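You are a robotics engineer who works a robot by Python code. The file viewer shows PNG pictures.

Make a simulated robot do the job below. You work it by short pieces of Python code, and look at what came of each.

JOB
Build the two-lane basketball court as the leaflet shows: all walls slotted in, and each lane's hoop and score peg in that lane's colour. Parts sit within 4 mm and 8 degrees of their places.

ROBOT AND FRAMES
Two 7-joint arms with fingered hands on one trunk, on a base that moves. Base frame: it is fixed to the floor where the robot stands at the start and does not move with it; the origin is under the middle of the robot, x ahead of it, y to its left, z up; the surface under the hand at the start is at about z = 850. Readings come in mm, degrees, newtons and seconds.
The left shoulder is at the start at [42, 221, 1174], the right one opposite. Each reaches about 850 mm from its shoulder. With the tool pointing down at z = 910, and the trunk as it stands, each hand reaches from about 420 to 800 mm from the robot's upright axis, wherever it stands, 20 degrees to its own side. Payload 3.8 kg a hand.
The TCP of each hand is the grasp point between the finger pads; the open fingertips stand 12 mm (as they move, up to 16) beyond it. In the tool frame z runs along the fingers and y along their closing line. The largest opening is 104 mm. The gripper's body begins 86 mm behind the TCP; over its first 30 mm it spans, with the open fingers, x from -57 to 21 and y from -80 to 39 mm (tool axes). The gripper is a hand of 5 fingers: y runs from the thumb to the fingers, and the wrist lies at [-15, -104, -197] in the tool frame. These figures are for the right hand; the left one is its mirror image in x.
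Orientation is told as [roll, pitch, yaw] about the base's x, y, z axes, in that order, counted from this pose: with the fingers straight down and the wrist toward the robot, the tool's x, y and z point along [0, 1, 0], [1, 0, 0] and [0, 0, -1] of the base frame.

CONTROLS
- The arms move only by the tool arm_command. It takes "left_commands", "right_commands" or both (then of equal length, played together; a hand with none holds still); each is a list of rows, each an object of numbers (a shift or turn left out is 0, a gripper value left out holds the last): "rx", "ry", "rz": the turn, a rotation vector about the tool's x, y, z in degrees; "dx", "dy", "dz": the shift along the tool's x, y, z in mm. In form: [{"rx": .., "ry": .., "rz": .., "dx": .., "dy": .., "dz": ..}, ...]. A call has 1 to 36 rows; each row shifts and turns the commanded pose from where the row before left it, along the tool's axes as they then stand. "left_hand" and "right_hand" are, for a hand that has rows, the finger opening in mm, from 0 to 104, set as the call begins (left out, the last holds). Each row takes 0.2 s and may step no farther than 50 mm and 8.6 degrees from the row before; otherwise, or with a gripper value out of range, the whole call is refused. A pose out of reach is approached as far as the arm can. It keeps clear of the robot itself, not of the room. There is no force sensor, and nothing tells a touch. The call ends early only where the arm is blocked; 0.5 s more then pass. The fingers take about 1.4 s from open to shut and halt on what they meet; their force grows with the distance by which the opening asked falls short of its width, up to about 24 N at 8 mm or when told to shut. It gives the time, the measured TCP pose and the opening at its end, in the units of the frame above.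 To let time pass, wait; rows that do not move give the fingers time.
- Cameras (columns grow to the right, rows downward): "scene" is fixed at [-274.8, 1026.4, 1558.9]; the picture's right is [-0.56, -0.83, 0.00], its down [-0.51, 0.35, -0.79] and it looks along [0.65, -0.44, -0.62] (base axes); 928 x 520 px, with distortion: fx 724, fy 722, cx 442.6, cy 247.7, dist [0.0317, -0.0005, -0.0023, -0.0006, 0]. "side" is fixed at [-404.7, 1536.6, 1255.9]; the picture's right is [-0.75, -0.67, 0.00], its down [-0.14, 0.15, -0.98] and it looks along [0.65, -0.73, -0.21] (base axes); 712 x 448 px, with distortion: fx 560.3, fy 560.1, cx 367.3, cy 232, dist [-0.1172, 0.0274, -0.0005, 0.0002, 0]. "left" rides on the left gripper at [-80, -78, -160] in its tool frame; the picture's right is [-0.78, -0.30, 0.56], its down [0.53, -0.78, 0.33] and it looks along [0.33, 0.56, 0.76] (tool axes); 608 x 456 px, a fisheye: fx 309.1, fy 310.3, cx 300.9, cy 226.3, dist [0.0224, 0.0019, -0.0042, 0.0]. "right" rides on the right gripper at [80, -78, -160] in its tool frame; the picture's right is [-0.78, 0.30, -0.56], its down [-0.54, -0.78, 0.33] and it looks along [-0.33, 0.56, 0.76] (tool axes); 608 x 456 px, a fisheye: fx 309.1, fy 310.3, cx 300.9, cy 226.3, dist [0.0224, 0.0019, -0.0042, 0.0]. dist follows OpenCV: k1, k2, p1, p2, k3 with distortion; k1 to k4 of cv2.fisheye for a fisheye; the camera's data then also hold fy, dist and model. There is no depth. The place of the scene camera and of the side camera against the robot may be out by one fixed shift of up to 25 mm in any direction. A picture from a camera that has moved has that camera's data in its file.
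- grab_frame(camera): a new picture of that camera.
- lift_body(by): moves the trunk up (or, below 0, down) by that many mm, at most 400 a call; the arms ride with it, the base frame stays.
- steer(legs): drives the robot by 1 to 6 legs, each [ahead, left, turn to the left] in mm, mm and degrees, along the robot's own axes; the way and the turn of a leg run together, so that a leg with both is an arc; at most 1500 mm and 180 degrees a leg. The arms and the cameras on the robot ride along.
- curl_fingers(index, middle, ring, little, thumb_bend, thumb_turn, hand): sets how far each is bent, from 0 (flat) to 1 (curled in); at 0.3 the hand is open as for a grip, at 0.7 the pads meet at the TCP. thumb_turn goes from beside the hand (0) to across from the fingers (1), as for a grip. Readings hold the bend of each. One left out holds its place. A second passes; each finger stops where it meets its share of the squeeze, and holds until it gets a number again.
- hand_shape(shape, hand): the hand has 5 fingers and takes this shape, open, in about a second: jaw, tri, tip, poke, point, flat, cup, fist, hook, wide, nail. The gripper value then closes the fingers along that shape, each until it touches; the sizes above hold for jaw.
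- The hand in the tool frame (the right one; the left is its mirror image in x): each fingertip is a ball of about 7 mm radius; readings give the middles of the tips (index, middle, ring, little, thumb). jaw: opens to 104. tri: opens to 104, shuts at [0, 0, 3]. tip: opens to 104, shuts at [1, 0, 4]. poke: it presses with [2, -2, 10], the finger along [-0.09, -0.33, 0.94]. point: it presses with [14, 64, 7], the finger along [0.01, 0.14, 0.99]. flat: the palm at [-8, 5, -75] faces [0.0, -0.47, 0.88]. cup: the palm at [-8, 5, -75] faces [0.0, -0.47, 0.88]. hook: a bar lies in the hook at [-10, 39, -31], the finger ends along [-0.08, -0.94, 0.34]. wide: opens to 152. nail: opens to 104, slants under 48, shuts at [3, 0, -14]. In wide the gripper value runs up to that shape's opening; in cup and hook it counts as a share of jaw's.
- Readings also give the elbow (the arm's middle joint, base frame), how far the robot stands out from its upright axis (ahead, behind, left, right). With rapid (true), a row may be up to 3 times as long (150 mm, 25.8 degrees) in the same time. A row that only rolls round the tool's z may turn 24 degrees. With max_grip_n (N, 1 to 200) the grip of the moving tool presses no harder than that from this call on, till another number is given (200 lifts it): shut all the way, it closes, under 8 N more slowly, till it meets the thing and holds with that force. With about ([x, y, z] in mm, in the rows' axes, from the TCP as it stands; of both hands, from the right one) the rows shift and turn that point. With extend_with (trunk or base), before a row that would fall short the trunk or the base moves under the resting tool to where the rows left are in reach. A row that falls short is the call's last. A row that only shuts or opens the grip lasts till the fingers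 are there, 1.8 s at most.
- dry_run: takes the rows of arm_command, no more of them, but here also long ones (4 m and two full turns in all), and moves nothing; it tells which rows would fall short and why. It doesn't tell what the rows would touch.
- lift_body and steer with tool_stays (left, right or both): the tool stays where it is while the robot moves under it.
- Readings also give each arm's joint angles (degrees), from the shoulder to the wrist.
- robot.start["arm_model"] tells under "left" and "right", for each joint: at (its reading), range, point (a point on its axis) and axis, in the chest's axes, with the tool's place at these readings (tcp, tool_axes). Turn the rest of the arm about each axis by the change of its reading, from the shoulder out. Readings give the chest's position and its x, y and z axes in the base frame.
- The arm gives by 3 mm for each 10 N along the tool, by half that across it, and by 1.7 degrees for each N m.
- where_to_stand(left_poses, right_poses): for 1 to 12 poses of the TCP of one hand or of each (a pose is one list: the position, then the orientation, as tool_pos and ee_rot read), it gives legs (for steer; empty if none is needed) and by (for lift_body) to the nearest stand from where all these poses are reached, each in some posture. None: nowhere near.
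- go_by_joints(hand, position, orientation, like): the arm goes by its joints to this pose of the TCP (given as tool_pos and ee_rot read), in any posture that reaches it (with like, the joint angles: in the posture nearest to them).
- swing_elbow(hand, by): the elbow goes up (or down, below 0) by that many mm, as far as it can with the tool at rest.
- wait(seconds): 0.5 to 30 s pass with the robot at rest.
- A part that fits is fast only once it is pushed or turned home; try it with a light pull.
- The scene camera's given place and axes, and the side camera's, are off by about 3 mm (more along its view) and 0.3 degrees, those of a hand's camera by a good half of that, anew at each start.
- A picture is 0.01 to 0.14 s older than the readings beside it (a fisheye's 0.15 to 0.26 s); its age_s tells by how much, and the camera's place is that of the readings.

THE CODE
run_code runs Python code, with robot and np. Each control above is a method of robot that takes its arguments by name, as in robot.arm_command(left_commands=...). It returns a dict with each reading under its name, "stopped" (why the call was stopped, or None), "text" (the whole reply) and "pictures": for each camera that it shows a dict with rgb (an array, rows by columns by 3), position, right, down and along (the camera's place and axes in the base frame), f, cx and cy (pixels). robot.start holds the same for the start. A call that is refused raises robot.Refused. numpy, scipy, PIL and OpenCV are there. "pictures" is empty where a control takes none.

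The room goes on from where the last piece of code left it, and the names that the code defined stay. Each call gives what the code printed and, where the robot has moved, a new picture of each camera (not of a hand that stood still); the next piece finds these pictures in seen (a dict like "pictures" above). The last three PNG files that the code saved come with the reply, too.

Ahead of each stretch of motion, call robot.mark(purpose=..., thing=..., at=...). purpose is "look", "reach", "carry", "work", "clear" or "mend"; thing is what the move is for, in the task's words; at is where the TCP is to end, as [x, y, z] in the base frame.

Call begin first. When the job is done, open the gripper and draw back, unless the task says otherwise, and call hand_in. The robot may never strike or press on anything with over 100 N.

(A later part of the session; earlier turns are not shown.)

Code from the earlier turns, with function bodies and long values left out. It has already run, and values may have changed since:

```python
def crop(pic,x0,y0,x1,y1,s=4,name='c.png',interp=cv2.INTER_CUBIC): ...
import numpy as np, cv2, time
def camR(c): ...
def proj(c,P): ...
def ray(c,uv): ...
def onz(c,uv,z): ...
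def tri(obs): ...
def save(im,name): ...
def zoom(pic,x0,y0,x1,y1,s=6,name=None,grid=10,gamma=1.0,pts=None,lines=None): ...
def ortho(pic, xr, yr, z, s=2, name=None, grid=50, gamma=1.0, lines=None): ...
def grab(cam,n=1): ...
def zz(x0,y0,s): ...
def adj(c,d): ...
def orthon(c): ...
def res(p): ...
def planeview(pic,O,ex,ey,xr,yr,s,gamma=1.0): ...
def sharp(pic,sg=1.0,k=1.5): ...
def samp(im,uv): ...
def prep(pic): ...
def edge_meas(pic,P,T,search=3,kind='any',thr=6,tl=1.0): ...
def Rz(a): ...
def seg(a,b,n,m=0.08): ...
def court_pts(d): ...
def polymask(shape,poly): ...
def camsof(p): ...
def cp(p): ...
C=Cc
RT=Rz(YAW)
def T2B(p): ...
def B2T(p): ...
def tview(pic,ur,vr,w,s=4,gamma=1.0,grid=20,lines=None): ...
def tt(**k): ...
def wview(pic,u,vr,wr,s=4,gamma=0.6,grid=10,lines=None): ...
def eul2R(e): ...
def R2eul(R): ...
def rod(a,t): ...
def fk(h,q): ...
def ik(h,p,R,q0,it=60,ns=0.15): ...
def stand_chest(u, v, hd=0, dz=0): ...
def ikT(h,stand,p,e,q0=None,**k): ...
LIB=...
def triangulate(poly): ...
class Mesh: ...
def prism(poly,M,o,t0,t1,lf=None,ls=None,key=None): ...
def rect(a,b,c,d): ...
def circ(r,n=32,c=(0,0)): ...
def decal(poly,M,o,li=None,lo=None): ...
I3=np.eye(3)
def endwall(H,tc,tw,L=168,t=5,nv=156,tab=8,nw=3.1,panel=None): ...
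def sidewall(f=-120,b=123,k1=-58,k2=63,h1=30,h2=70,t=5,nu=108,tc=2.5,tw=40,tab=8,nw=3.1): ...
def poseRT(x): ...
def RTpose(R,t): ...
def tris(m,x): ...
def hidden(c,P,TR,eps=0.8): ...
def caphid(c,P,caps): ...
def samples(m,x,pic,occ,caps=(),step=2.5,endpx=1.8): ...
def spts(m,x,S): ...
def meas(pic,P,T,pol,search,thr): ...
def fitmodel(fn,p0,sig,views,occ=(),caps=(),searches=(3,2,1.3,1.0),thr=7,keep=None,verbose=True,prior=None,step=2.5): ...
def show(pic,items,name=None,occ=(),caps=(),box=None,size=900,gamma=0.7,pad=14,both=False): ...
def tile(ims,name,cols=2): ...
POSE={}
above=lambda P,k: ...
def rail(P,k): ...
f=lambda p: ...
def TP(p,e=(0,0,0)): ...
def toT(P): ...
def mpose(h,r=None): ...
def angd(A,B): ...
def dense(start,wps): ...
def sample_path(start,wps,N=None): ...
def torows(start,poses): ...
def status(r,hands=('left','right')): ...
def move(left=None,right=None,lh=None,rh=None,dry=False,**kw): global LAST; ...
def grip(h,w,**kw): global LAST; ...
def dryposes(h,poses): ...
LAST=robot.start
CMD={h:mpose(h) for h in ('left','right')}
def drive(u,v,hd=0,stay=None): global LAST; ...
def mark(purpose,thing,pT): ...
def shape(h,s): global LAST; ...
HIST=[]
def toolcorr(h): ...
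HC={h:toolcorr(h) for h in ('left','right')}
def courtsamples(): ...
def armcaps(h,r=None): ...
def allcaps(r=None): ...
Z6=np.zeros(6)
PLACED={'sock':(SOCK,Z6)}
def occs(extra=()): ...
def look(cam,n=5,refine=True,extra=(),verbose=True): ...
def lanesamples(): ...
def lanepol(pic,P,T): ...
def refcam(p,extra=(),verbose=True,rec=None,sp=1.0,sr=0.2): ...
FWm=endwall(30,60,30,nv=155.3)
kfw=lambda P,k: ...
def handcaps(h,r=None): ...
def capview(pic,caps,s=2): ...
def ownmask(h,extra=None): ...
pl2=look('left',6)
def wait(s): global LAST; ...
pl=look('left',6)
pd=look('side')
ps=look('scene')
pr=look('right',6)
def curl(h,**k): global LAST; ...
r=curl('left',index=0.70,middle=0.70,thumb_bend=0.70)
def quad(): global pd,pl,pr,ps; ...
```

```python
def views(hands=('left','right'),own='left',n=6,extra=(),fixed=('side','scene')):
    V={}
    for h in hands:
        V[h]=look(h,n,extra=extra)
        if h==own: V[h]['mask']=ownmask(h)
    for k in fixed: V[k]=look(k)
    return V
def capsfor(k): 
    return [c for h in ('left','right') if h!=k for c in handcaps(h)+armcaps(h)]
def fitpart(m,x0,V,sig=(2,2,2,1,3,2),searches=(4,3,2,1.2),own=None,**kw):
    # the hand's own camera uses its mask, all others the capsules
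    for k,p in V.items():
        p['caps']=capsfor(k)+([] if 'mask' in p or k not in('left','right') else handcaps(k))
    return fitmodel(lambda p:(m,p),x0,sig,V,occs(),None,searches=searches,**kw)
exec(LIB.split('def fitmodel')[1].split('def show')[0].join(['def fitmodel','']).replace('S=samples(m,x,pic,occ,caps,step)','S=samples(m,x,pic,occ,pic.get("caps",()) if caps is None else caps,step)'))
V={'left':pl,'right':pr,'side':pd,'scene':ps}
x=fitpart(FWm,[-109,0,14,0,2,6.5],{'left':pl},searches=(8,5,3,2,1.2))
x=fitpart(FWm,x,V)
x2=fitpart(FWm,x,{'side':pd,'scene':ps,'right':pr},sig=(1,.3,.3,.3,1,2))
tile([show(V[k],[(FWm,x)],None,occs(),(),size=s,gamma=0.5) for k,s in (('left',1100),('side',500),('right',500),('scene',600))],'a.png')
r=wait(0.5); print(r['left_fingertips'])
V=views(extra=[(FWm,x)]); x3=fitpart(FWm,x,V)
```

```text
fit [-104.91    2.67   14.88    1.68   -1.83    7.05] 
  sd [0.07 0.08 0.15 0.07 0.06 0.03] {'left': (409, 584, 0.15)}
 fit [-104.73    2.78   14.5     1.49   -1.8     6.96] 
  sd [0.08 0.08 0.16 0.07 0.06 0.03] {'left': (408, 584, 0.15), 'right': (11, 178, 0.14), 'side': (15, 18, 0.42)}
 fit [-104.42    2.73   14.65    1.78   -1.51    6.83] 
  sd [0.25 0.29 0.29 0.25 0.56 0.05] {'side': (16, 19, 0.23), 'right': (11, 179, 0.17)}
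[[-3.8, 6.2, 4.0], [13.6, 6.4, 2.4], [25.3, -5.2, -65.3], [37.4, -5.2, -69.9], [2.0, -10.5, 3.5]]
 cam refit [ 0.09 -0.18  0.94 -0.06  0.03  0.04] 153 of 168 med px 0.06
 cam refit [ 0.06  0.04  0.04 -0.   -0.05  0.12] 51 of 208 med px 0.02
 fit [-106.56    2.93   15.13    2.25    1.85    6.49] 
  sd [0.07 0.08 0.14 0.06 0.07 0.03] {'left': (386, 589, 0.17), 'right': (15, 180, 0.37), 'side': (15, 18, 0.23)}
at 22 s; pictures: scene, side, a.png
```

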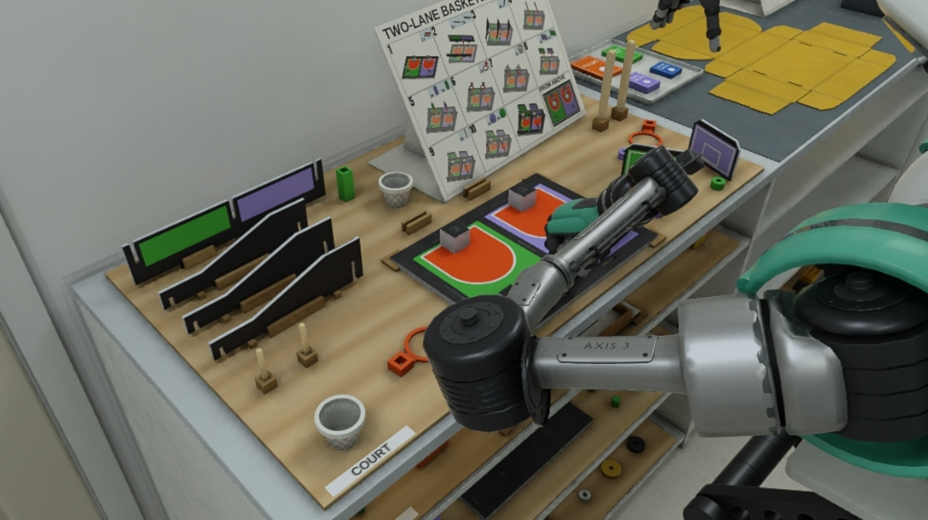

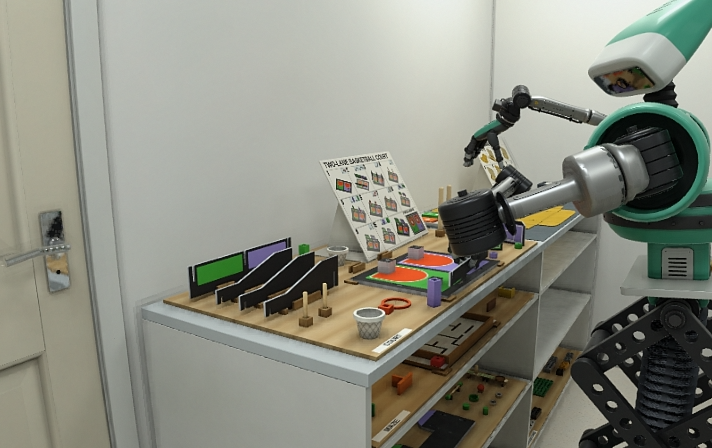

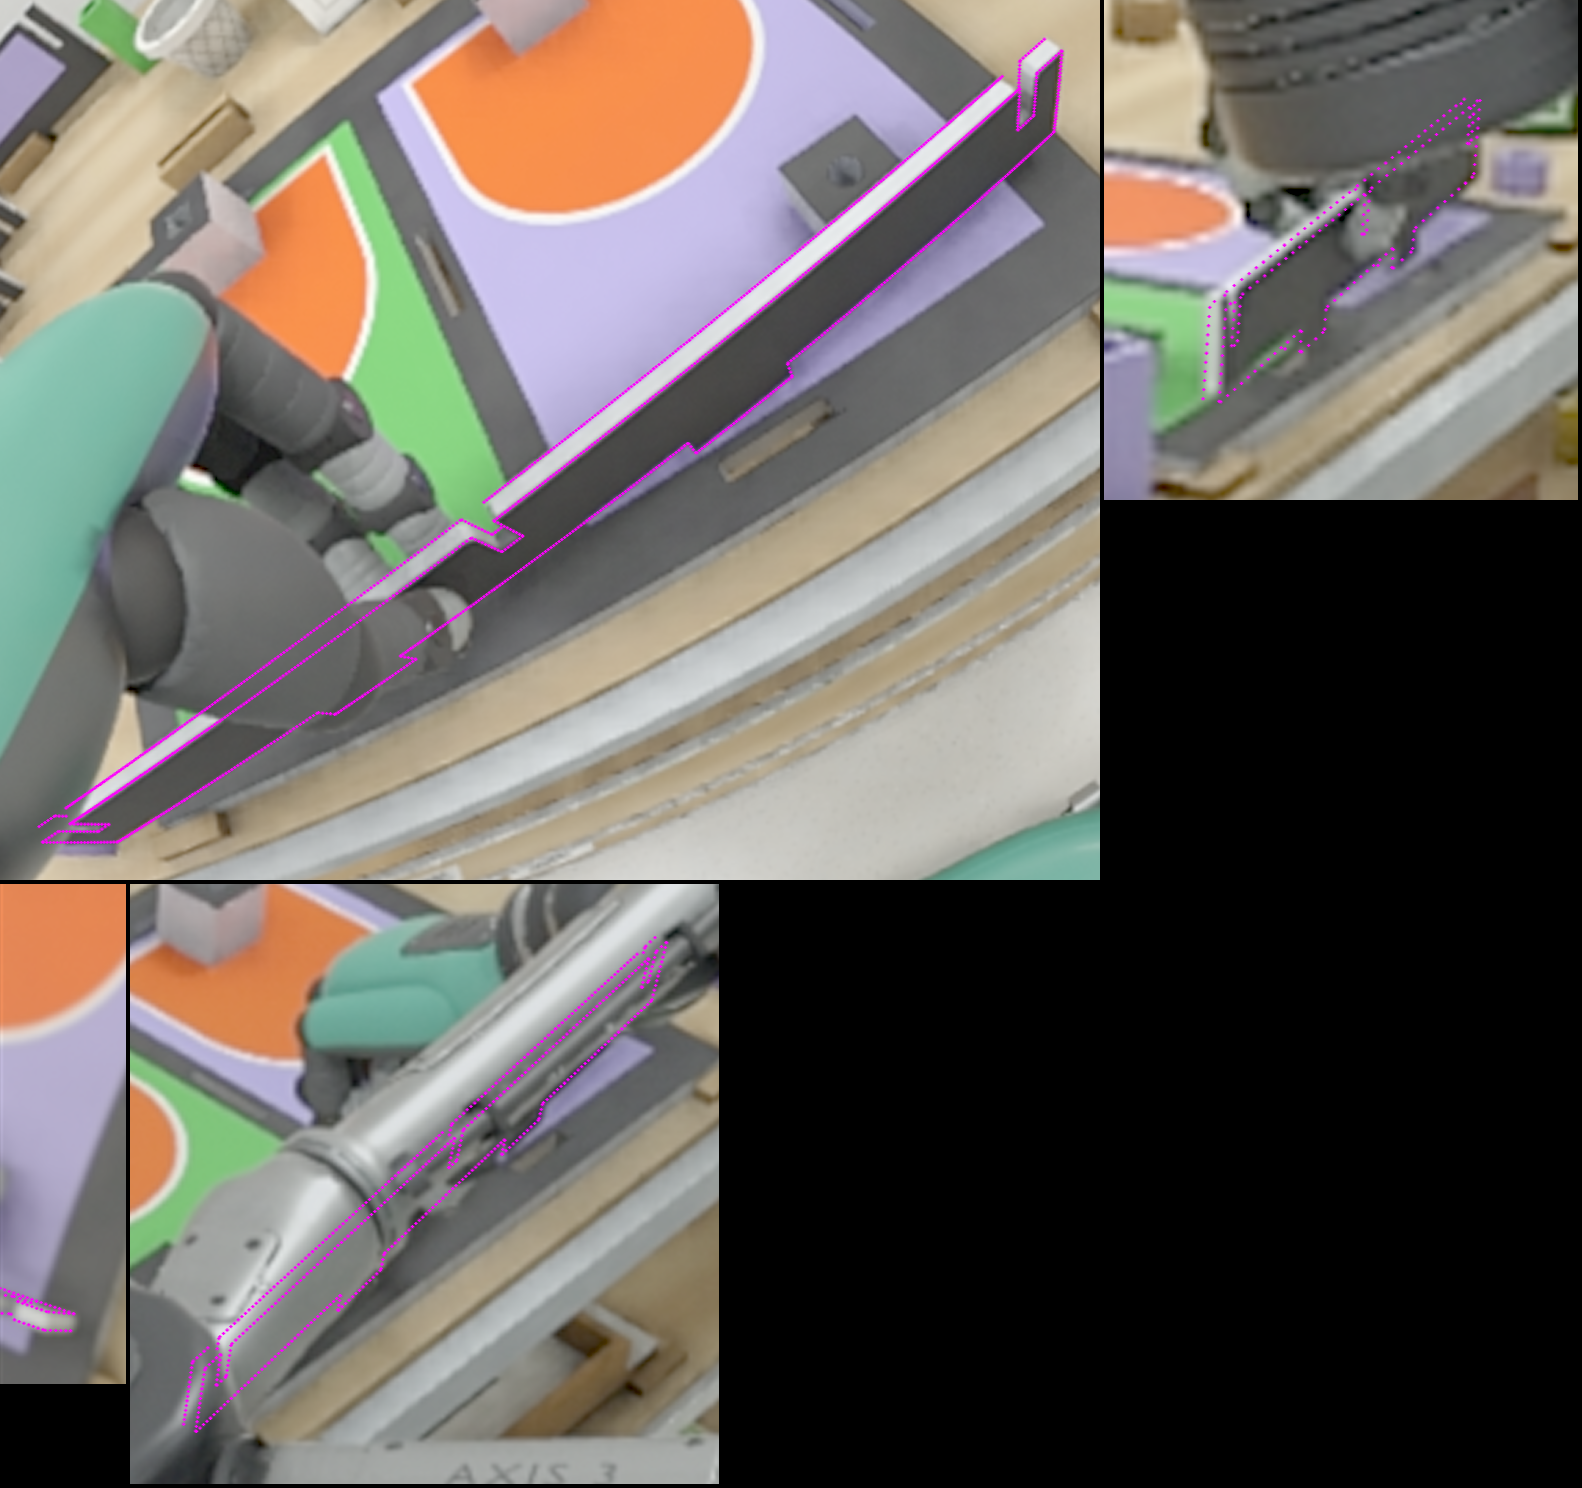

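```python
a=pl['rgb']; b=V['left']['rgb']
d=np.stack([a.mean(2),b.mean(2),b.mean(2)],-1); pp=dict(pl); pp['rgb']=d
zoom(pp,170,80,570,390,4,'a.png',grid=0,gamma=0.6)
x3=fitpart(FWm,x3,V)
show(V['left'],[(FWm,x3)],'b.png',occs(),(),size=1500,gamma=0.5)
```

```text
fit [-106.57    2.93   15.15    2.25    1.85    6.49] 
  sd [0.07 0.08 0.14 0.06 0.07 0.03] {'left': (386, 589, 0.17), 'right': (15, 180, 0.37), 'side': (15, 18, 0.24)}
at 22 s; pictures: a.png, b.png
```

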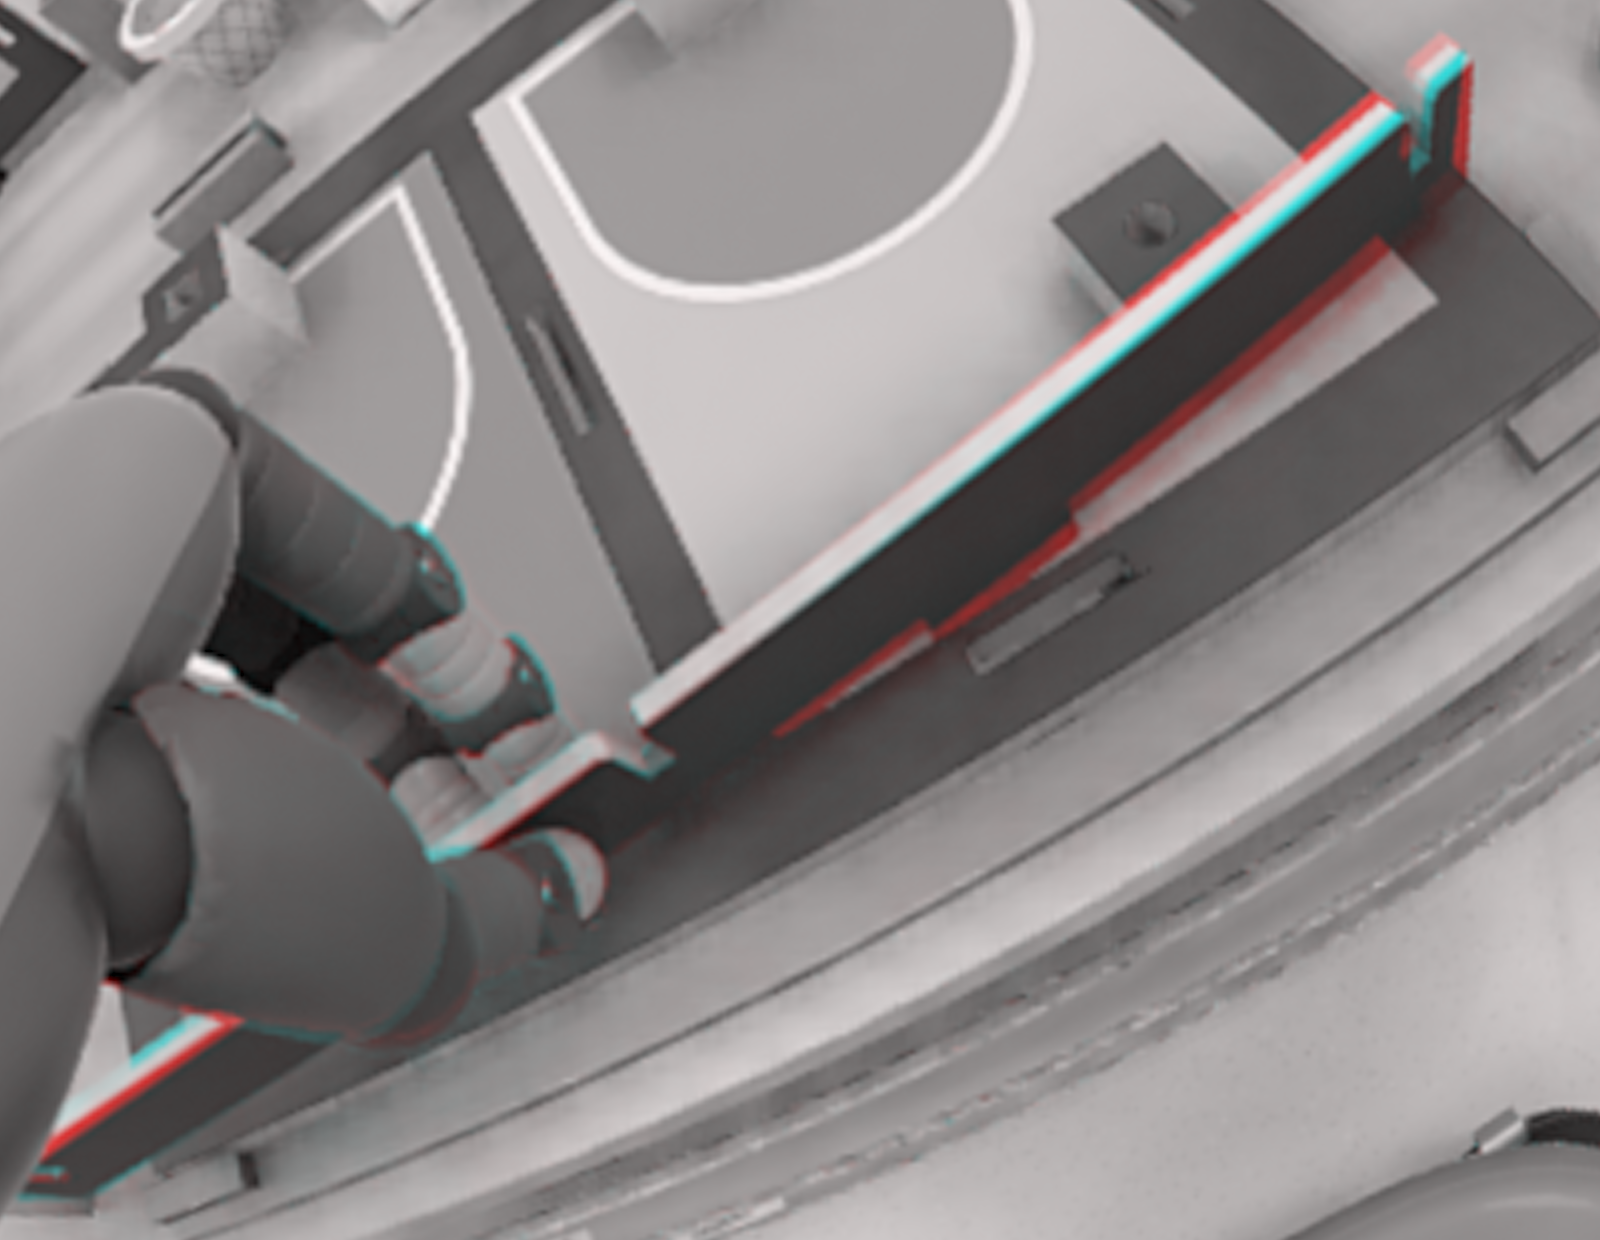

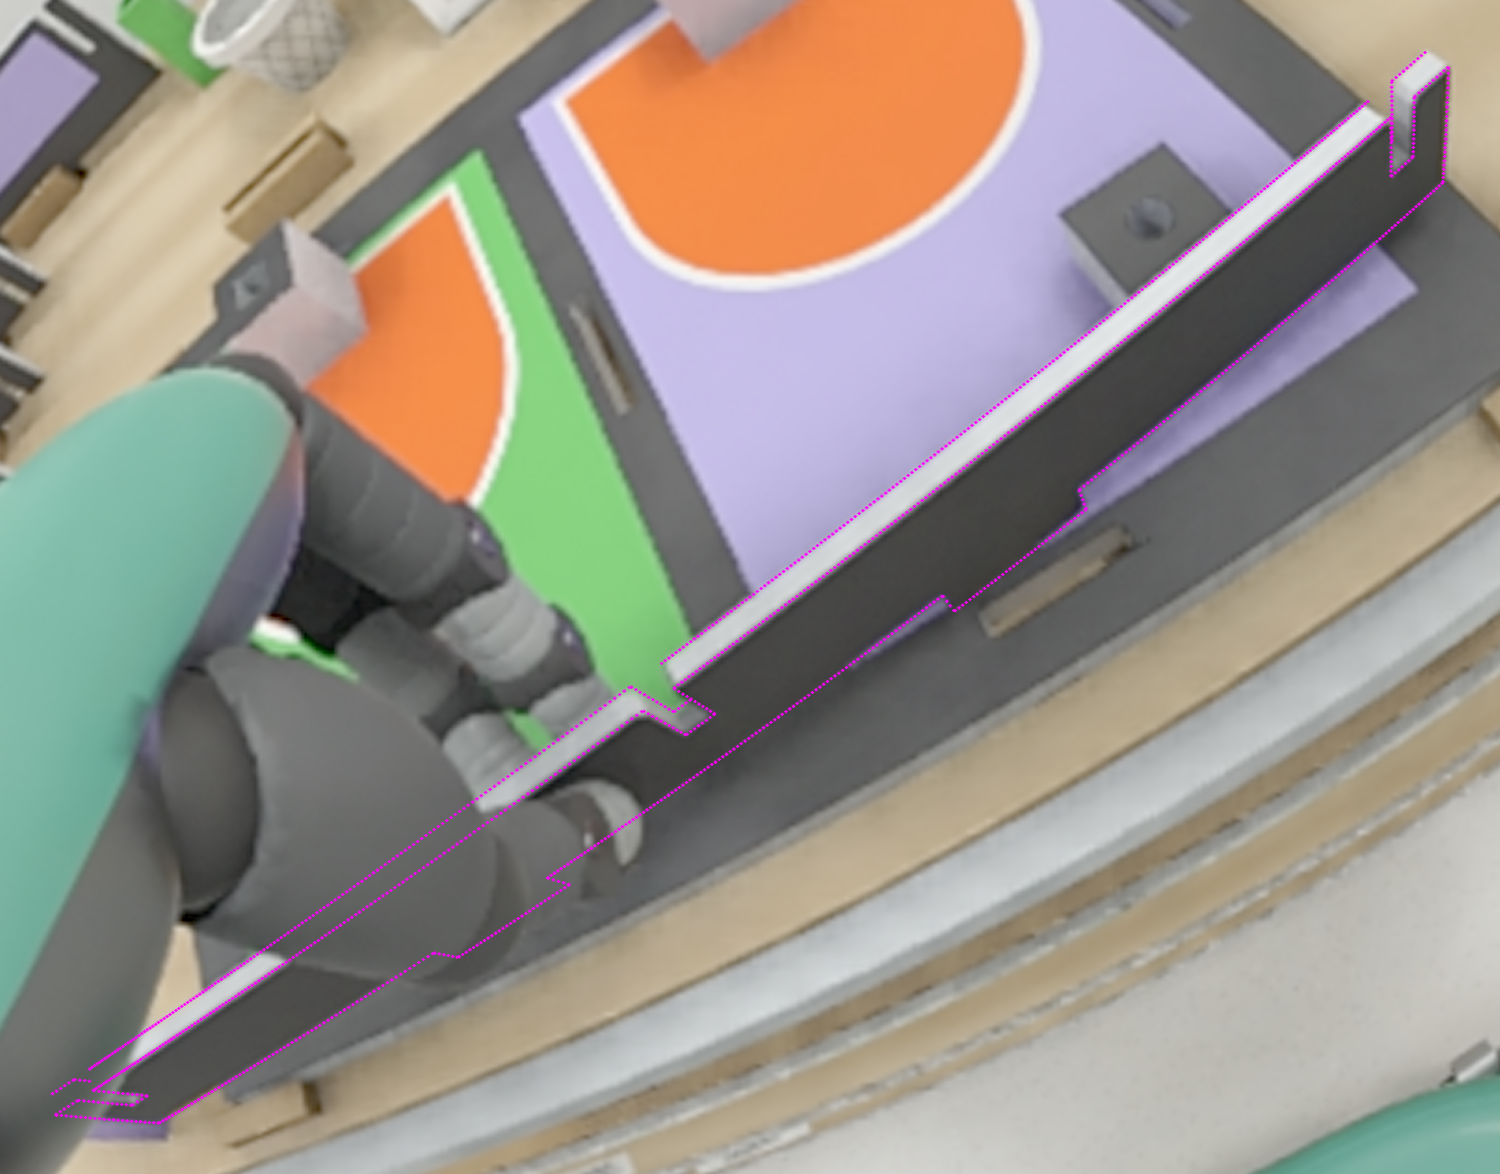

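```python
def repic(rec,extra=()):
    global LAST
    keep=LAST; LAST=rec['r']; cam=rec['cam']; tp,R=mpose(cam); p=adj(rec['raw'],np.r_[R@HC[cam][:3],R@HC[cam][3:]]); prep(p)
    p=refcam(p,extra,False); p['caps']=handcaps('left')+handcaps('right'); LAST=keep; return p
print([(i,h['cam'],h['r']['time_s']) for i,h in enumerate(HIST)])
VH={'l0':repic(HIST[0]),'r0':repic(HIST[1]),'l1':repic(HIST[2]),'l2':repic(HIST[3]),'l3':dict(pl,caps=handcaps('left')),'sc':dict(C['scene'],caps=[]),'sd':dict(C['side'],caps=[])}
from copy import copy
def courtmesh(p):
    w,f,b,hv,uf,ub,vs,vf,vb,us,lf,lb,ls,sw,su,sv,sh,pu,pv,ph=p
    m=decal(rect(f,b,-hv,hv),I3,[0,0,w])
    for sg in (1,-1):
        m.add(decal(rect(uf-sw/2,uf+sw/2,sg*vf-lf/2,sg*vf+lf/2),I3,[0,0,w])); m.add(decal(rect(ub-sw/2,ub+sw/2,sg*vb-lb/2,sg*vb+lb/2),I3,[0,0,w]))
        m.add(prism(rect(su-16,su+16,sg*sv-16,sg*sv+16),I3,[0,0,0],w,sh)); m.add(prism(rect(pu-13,pu+13,sg*pv-13,sg*pv+13),I3,[0,0,0],w,ph))
    for v in (-vs,0,vs): m.add(decal(rect(us-ls/2,us+ls/2,v-sw/2,v+sw/2),I3,[0,0,w]))
    return m,Z6
xw=x
oc=[tris(FWm,POSE['fw'])]
VH['l3']['mask']=ownmask('left')|polymask((456,608),proj(pl,T2B(np.array([[0,170,34],[0,-175,34],[-4,-175,-9],[-4,170,-9]])@poseRT(xw)[0].T+xw[:3])))
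pc=fitmodel(courtmesh,[-.7,-122.5,127.5,170,-107.7,108.2,155.5,60,80,2.5,31.2,41.2,41.2,6.2,81.2,78.1,29,-63.5,113,15],[1,2,2,2,1,1,1,1,1,1,1,1,1,.5,1,1,2,1,1,2],VH,oc,None,searches=(2,1.3,1.0),thr=5)
CM=courtmesh(pc)[0]
tile([tview(VH[k],(-125,-92),vr,pc[0],12,0.5,5,lines=[[(pc[4]+a*pc[13]/2,sg*pc[7]+b*pc[10]/2) for a,b in((-1,-1),(1,-1),(1,1),(-1,1),(-1,-1))] for sg in(1,-1)]) for k,vr in (('l3',(-90,-30)),('l0',(-90,-30)),('l0',(30,90)),('sc',(-90,-30)))],'a.png')
```

```text
[(0, 'left', 9.6), (1, 'right', 9.6), (2, 'left', 12.7), (3, 'left', 15.4), (4, 'left', 18.7), (5, 'left', 18.7), (6, 'right', 18.7), (7, 'left', 18.7), (8, 'right', 18.7), (9, 'left', 20.7), (10, 'right', 20.7), (11, 'left', 21.6), (12, 'right', 21.6), (13, 'left', 22.1), (14, 'right', 22.1)]
 fit [  -0.43 -122.59  128.53  170.4  -107.51  108.27  155.62   59.77   80.57    3.2    30.49   40.86   41.32    4.98   81.47   77.94   29.88  -65.21  112.21
   15.45] 
  sd [0.03 0.02 0.01 0.03 0.06 0.03 0.08 0.22 0.11 0.4  0.42 0.22 0.69 0.05 0.02 0.02 0.04 0.08 0.05 0.1 ] {'l0': (421, 503, 0.14), 'r0': (172, 614, 0.46), 'l1': (451, 1168, 0.15), 'l2': (490, 1336, 0.16), 'l3': (541, 641, 0.14), 'sc': (450, 508, 0.15), 'sd': (199, 235, 0.15)}
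at 22 s; pictures: a.png
```

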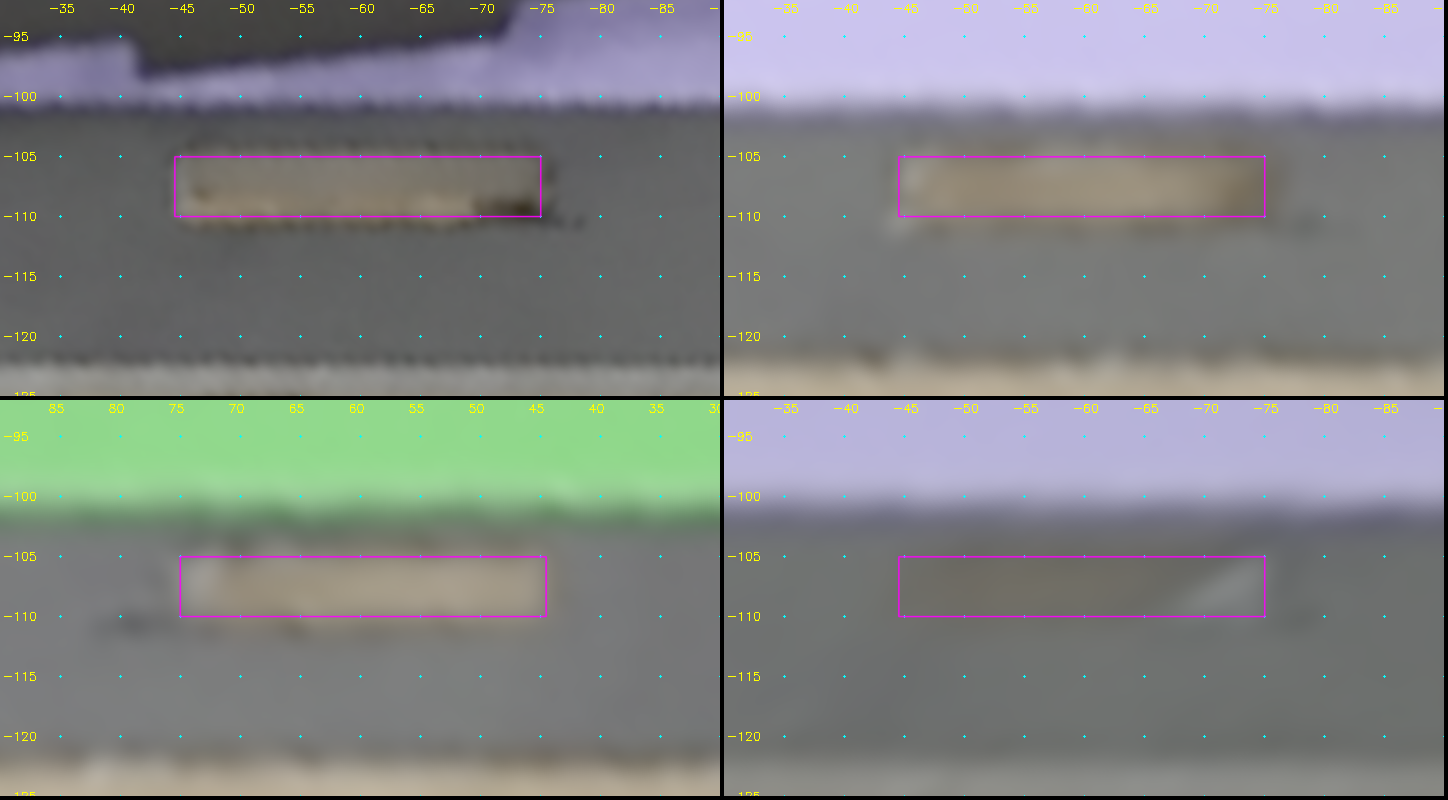

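```python
SOCK=Mesh()
for sg in (1,-1):
    SOCK.add(prism(rect(81.47-16,81.47+16,sg*77.94-16,sg*77.94+16),I3,[0,0,0],-0.4,29.9)); SOCK.add(prism(rect(-65.2-13,-65.2+13,sg*112.2-13,sg*112.2+13),I3,[0,0,0],-0.4,15.45))
PLACED['sock']=(SOCK,Z6); WB=-0.43
def corr(h,x,xt,base=None):
    """tool pose that takes the held part from pose x to pose xt (table frame)"""
    p,R=base or CMD[h]; pT=B2T(p); RTt=RT.T@R; R1,t1=poseRT(np.array(x,float)); R2,t2=poseRT(np.array(xt,float)); D=R2@R1.T
    return T2B(D@(pT-t1)+t2),RT@D@RTt
def pt(x,p): R,t=poseRT(np.array(x,float)); return np.array(p,float)@R.T+t
mark('carry','front wall',[-108,20,33])
xt=[-107.45,0,11,0,0,0]
r=move(left=[(corr('left',x3,xt),3)])
V=views(extra=[(FWm,xt)]); x=fitpart(FWm,xt,V); print(pt(x,[[0,60,-8],[0,-60,-8]]))
show(V['left'],[(FWm,x)],'b.png',occs(),(),size=1500,gamma=0.5)
```

```text
2 rows t 23.1 stopped None chest [-169.3, 354.8, 1180.1] base [-171.3, 355.1, 9.6]
  left T [-107.8   19.6   31.7] [-1.8 -2.2 -6.8] off cmd [0.1 0.3 0.6] [ 0.2 -0.1 -0.4] open 3.5 q [72, 36, -83, 126, 31, -87, 81]
 cam refit [ 0.32 -0.82  0.42 -0.07  0.16  0.17] 135 of 139 med px 0.1
 cam refit [ 0.08  0.1   0.06  0.01 -0.05  0.11] 53 of 221 med px 0.02
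 fit [-108.06   -0.23   11.01   -0.1     0.06   -0.46] 
  sd [0.1  0.08 0.17 0.07 0.16 0.04] {'left': (324, 590, 0.17), 'right': (7, 179, 0.6), 'side': (19, 19, 0.22)}
[[-107.59   59.75    2.91]
 [-108.55  -60.24    3.11]]
at 23 s; pictures: scene, left, side, b.png
```

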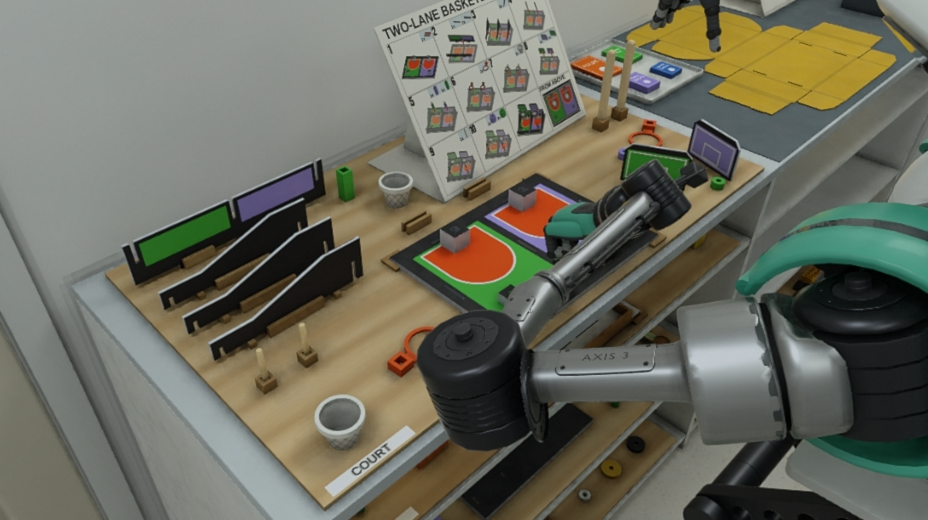

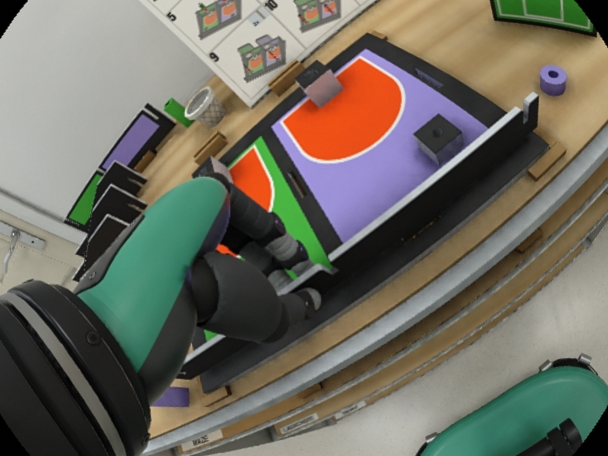

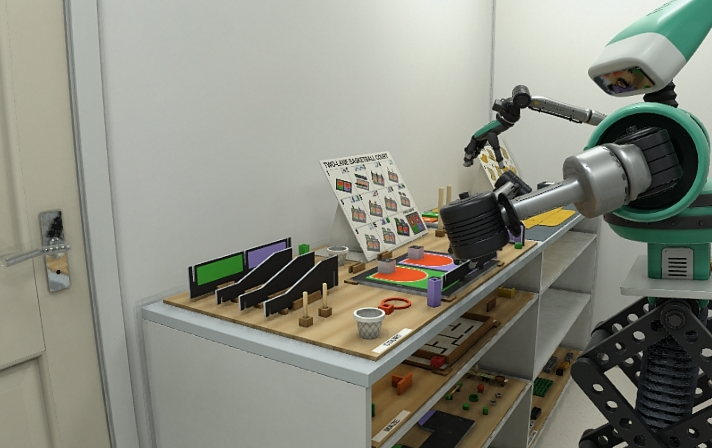

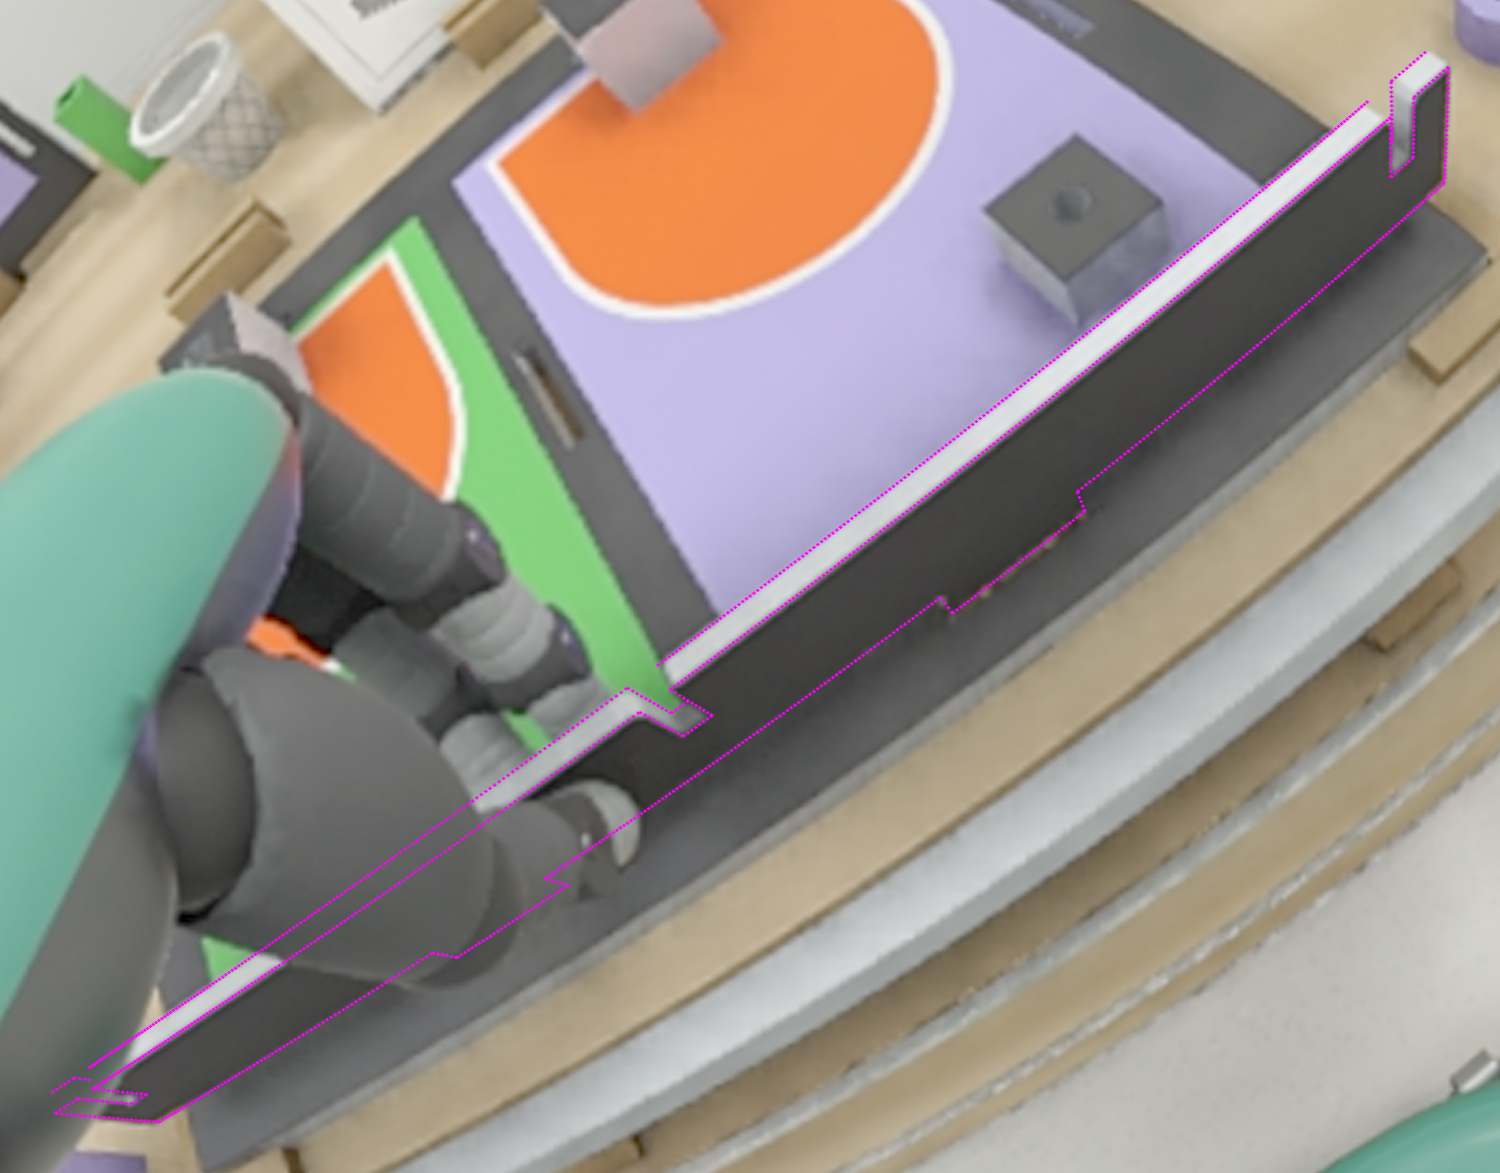

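```python
mark('carry','front wall',[-107.5,20,30])
xt=[-107.45,0,8.8,0,0,0]
r=move(left=[(corr('left',x,xt),1.2)])
V=views(extra=[(FWm,xt)]); x=fitpart(FWm,xt,V,searches=(3,2,1.2)); print(pt(x,[[0,60,-8],[0,-60,-8]]))
```

```text
2 rows t 23.8 stopped None chest [-169.4, 354.9, 1180.1] base [-171.4, 355.1, 9.6]
  left T [-107.    20.8   31. ] [-1.8 -2.3 -6.3] off cmd [0.5 1.4 2.1] [ 0.1 -0.2 -0.3] open 3.5 q [72, 36, -83, 125, 31, -87, 81]
 cam refit [-0.66 -0.63  0.69 -0.23  0.09 -0.01] 137 of 142 med px 0.1
 cam refit [ 0.07  0.    0.03 -0.01 -0.05  0.11] 53 of 221 med px 0.02
 fit [-107.11    0.45    9.57    0.05    0.63   -0.04] 
  sd [0.09 0.07 0.14 0.05 0.21 0.03] {'left': (316, 591, 0.14), 'right': (7, 177, 0.36), 'side': (19, 19, 0.19)}
[[-107.16   60.46    1.63]
 [-107.24  -59.54    1.51]]
at 24 s; pictures: scene, side
```

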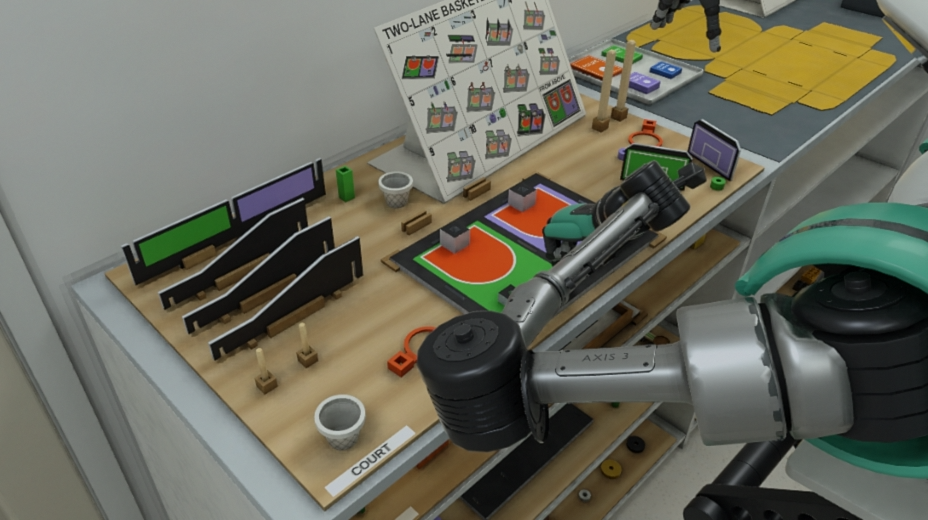

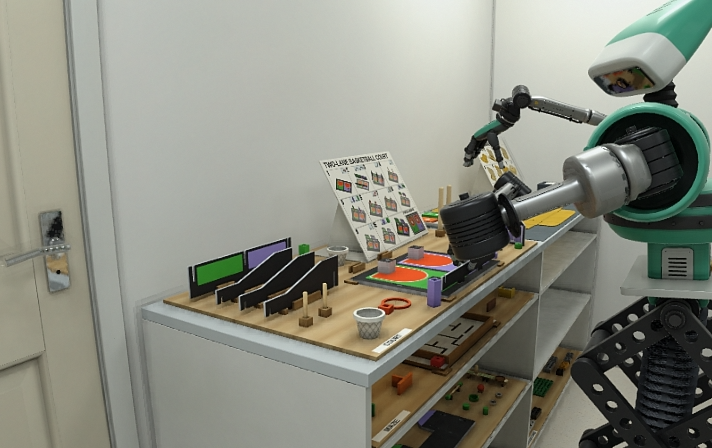

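```python
mark('carry','front wall',[-107.5,20,24])
xt=[-107.4,0.1,3.5,0,x[4],0]
r=move(left=[(corr('left',x,xt),2)])
V=views(extra=[(FWm,xt)]); kin=lambda P,k:P[:,2]>-0.1
x=fitpart(FWm,xt,V,searches=(4,3,2,1.2),keep=kin); print(pt(x,[[0,60,-8],[0,-60,-8]]))
show(V['left'],[(FWm,x)],'b.png',occs(),(),size=1300,gamma=0.5)
```

```text
5 rows t 25.2 stopped None chest [-169.4, 354.9, 1180.1] base [-171.4, 355.1, 9.6]
  left T [-107.    20.5   24.1] [-1.8 -2.3 -6.3] off cmd [0.9 1.4 1.3] [ 0.2 -0.1 -0.4] open 4.3 q [71, 36, -83, 125, 30, -87, 81]
 cam refit [ 0.01 -0.62  0.32 -0.07  0.04  0.05] 139 of 141 med px 0.09
 cam refit [ 0.13  0.03  0.06 -0.01 -0.07  0.13] 53 of 219 med px 0.02
 fit [-106.89   -0.27    1.85    0.75    1.57    0.  ] 
  sd [0.07 0.07 0.13 0.05 0.15 0.03] {'left': (346, 553, 0.16), 'right': (9, 166, 0.42), 'side': (14, 21, 0.18)}
[[-107.09   59.83   -5.36]
 [-107.13  -60.16   -6.93]]
at 25 s; pictures: scene, left, side, b.png
```

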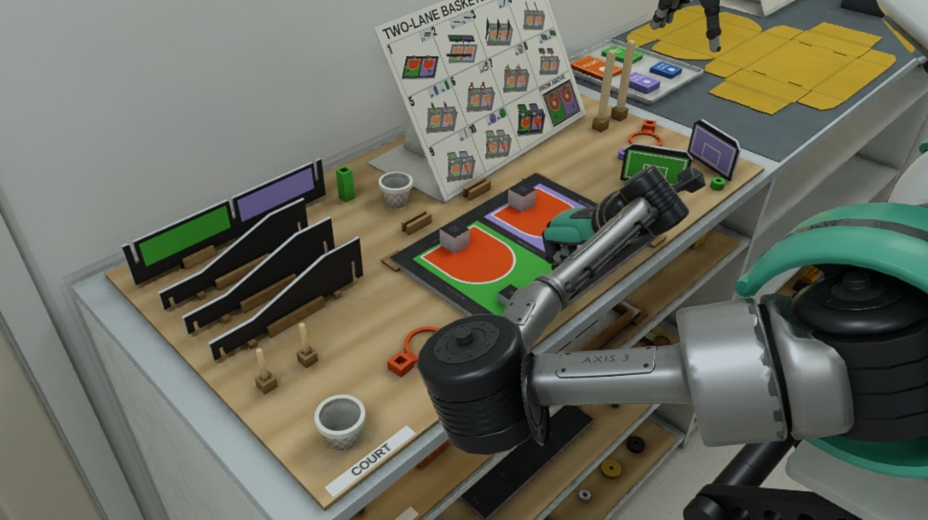

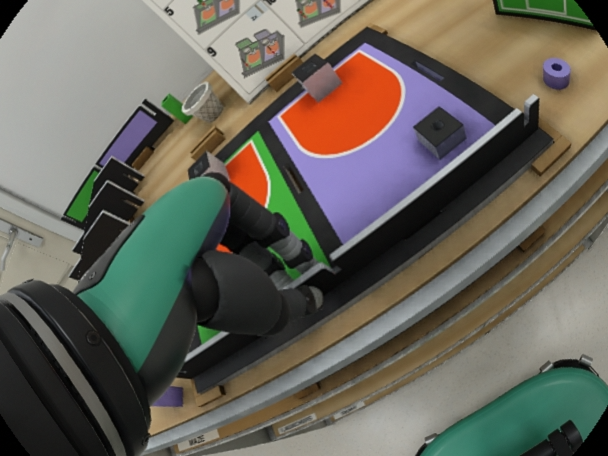

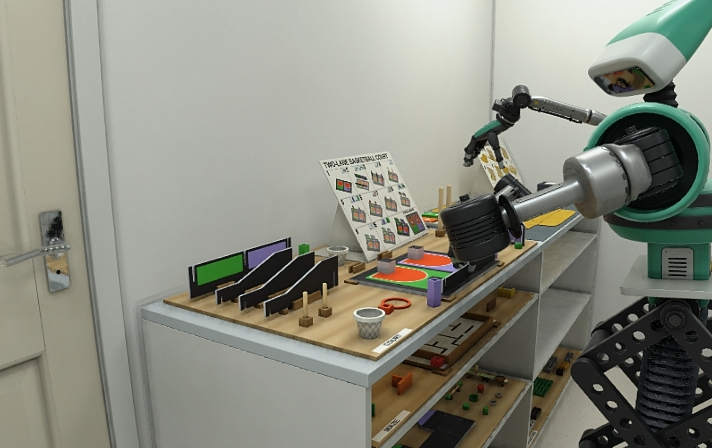

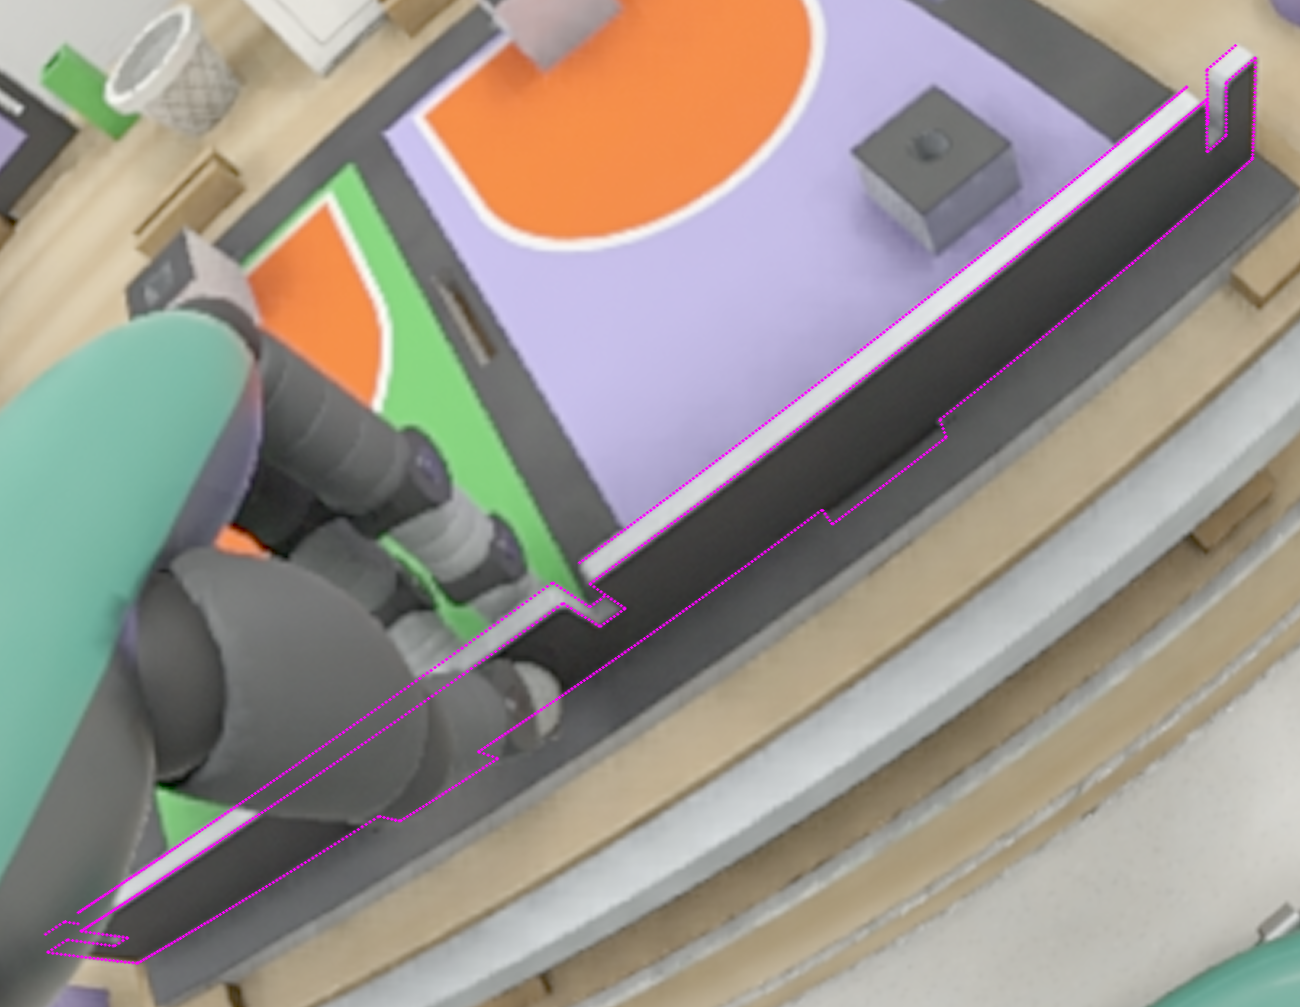

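```python
def shift(h,d,e=None,base=None):
    p,R=base or CMD[h]
    return p+RT@np.array(d,float), (R if e is None else RT@eul2R(e))
mark('work','front wall',[-107.5,20,20])
r=move(left=[(shift('left',[-0.3,0,-3.8]),2)])
mark('clear','front wall',[-90,30,120])
r=grip('left',24)
r=move(left=[(shift('left',[0,0,32]),16,10),(TP([-60,60,130]),35)])
V=views(own=None,extra=[(FWm,[-107.4,0,WB,0,0,0])]); x=fitpart(FWm,[-107.4,0,WB,0,0,0],V,searches=(3,2,1.2),keep=kin)
show(V['left'],[(FWm,x)],'b.png',occs(),(),size=1300,gamma=0.5)
```

```text
2 rows t 26.1 stopped None chest [-169.6, 354.9, 1180.2] base [-171.4, 355.1, 9.6]
  left T [-106.6   19.    22.2] [-1.9 -2.2 -6.1] off cmd [ 1.5 -0.1  3.2] [ 0.1 -0.  -0.2] open 4.3 q [71, 36, -84, 125, 29, -87, 82]
t 27.8 stopped None chest [-169.4, 354.9, 1180.2] base [-171.4, 355.1, 9.6]
  left T [-107.7   20.4   22.1] [-1.8 -2.3 -5.9] off cmd [0.5 1.3 3.1] [ 0.2 -0.1  0. ] open 21.8 q [70, 36, -84, 125, 29, -87, 82]
  tips [[-7.8, 19.1, 4.0], [9.2, 19.3, 3.6], [24.7, -6.6, -55.5], [35.7, -8.0, -62.7], [0.0, -19.6, 2.8]] [0.6, 0.61, 0.95, 0.97, 0.62, 1.0]
6 rows t 29.5 stopped None chest [-167.7, 355.3, 1179.9] base [-171.4, 355.1, 9.6]
  left T [-59.9  60.7 132.2] [ 0.1  0.2 -0.2] off cmd [0.1 0.7 2.2] [ 0.1  0.2 -0.2] open 21.8 q [83, 37, -72, 120, 49, -96, 74]
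 cam refit [-3.59 -0.92 -1.5  -0.12 -0.43 -0.37] 187 of 227 med px 0.12
 cam refit [-0.08  0.17  0.04  0.05  0.03 -0.04] 53 of 253 med px 0.02
 fit [-108.74    2.55    1.51   -0.53    0.22   -0.08] 
  sd [0.09 0.33 0.11 0.07 0.17 0.02] {'left': (329, 415, 0.2), 'right': (2, 240, 0.87), 'side': (74, 77, 0.21), 'scene': (95, 102, 0.08)}
at 29 s; pictures: scene, left, side, b.png
```

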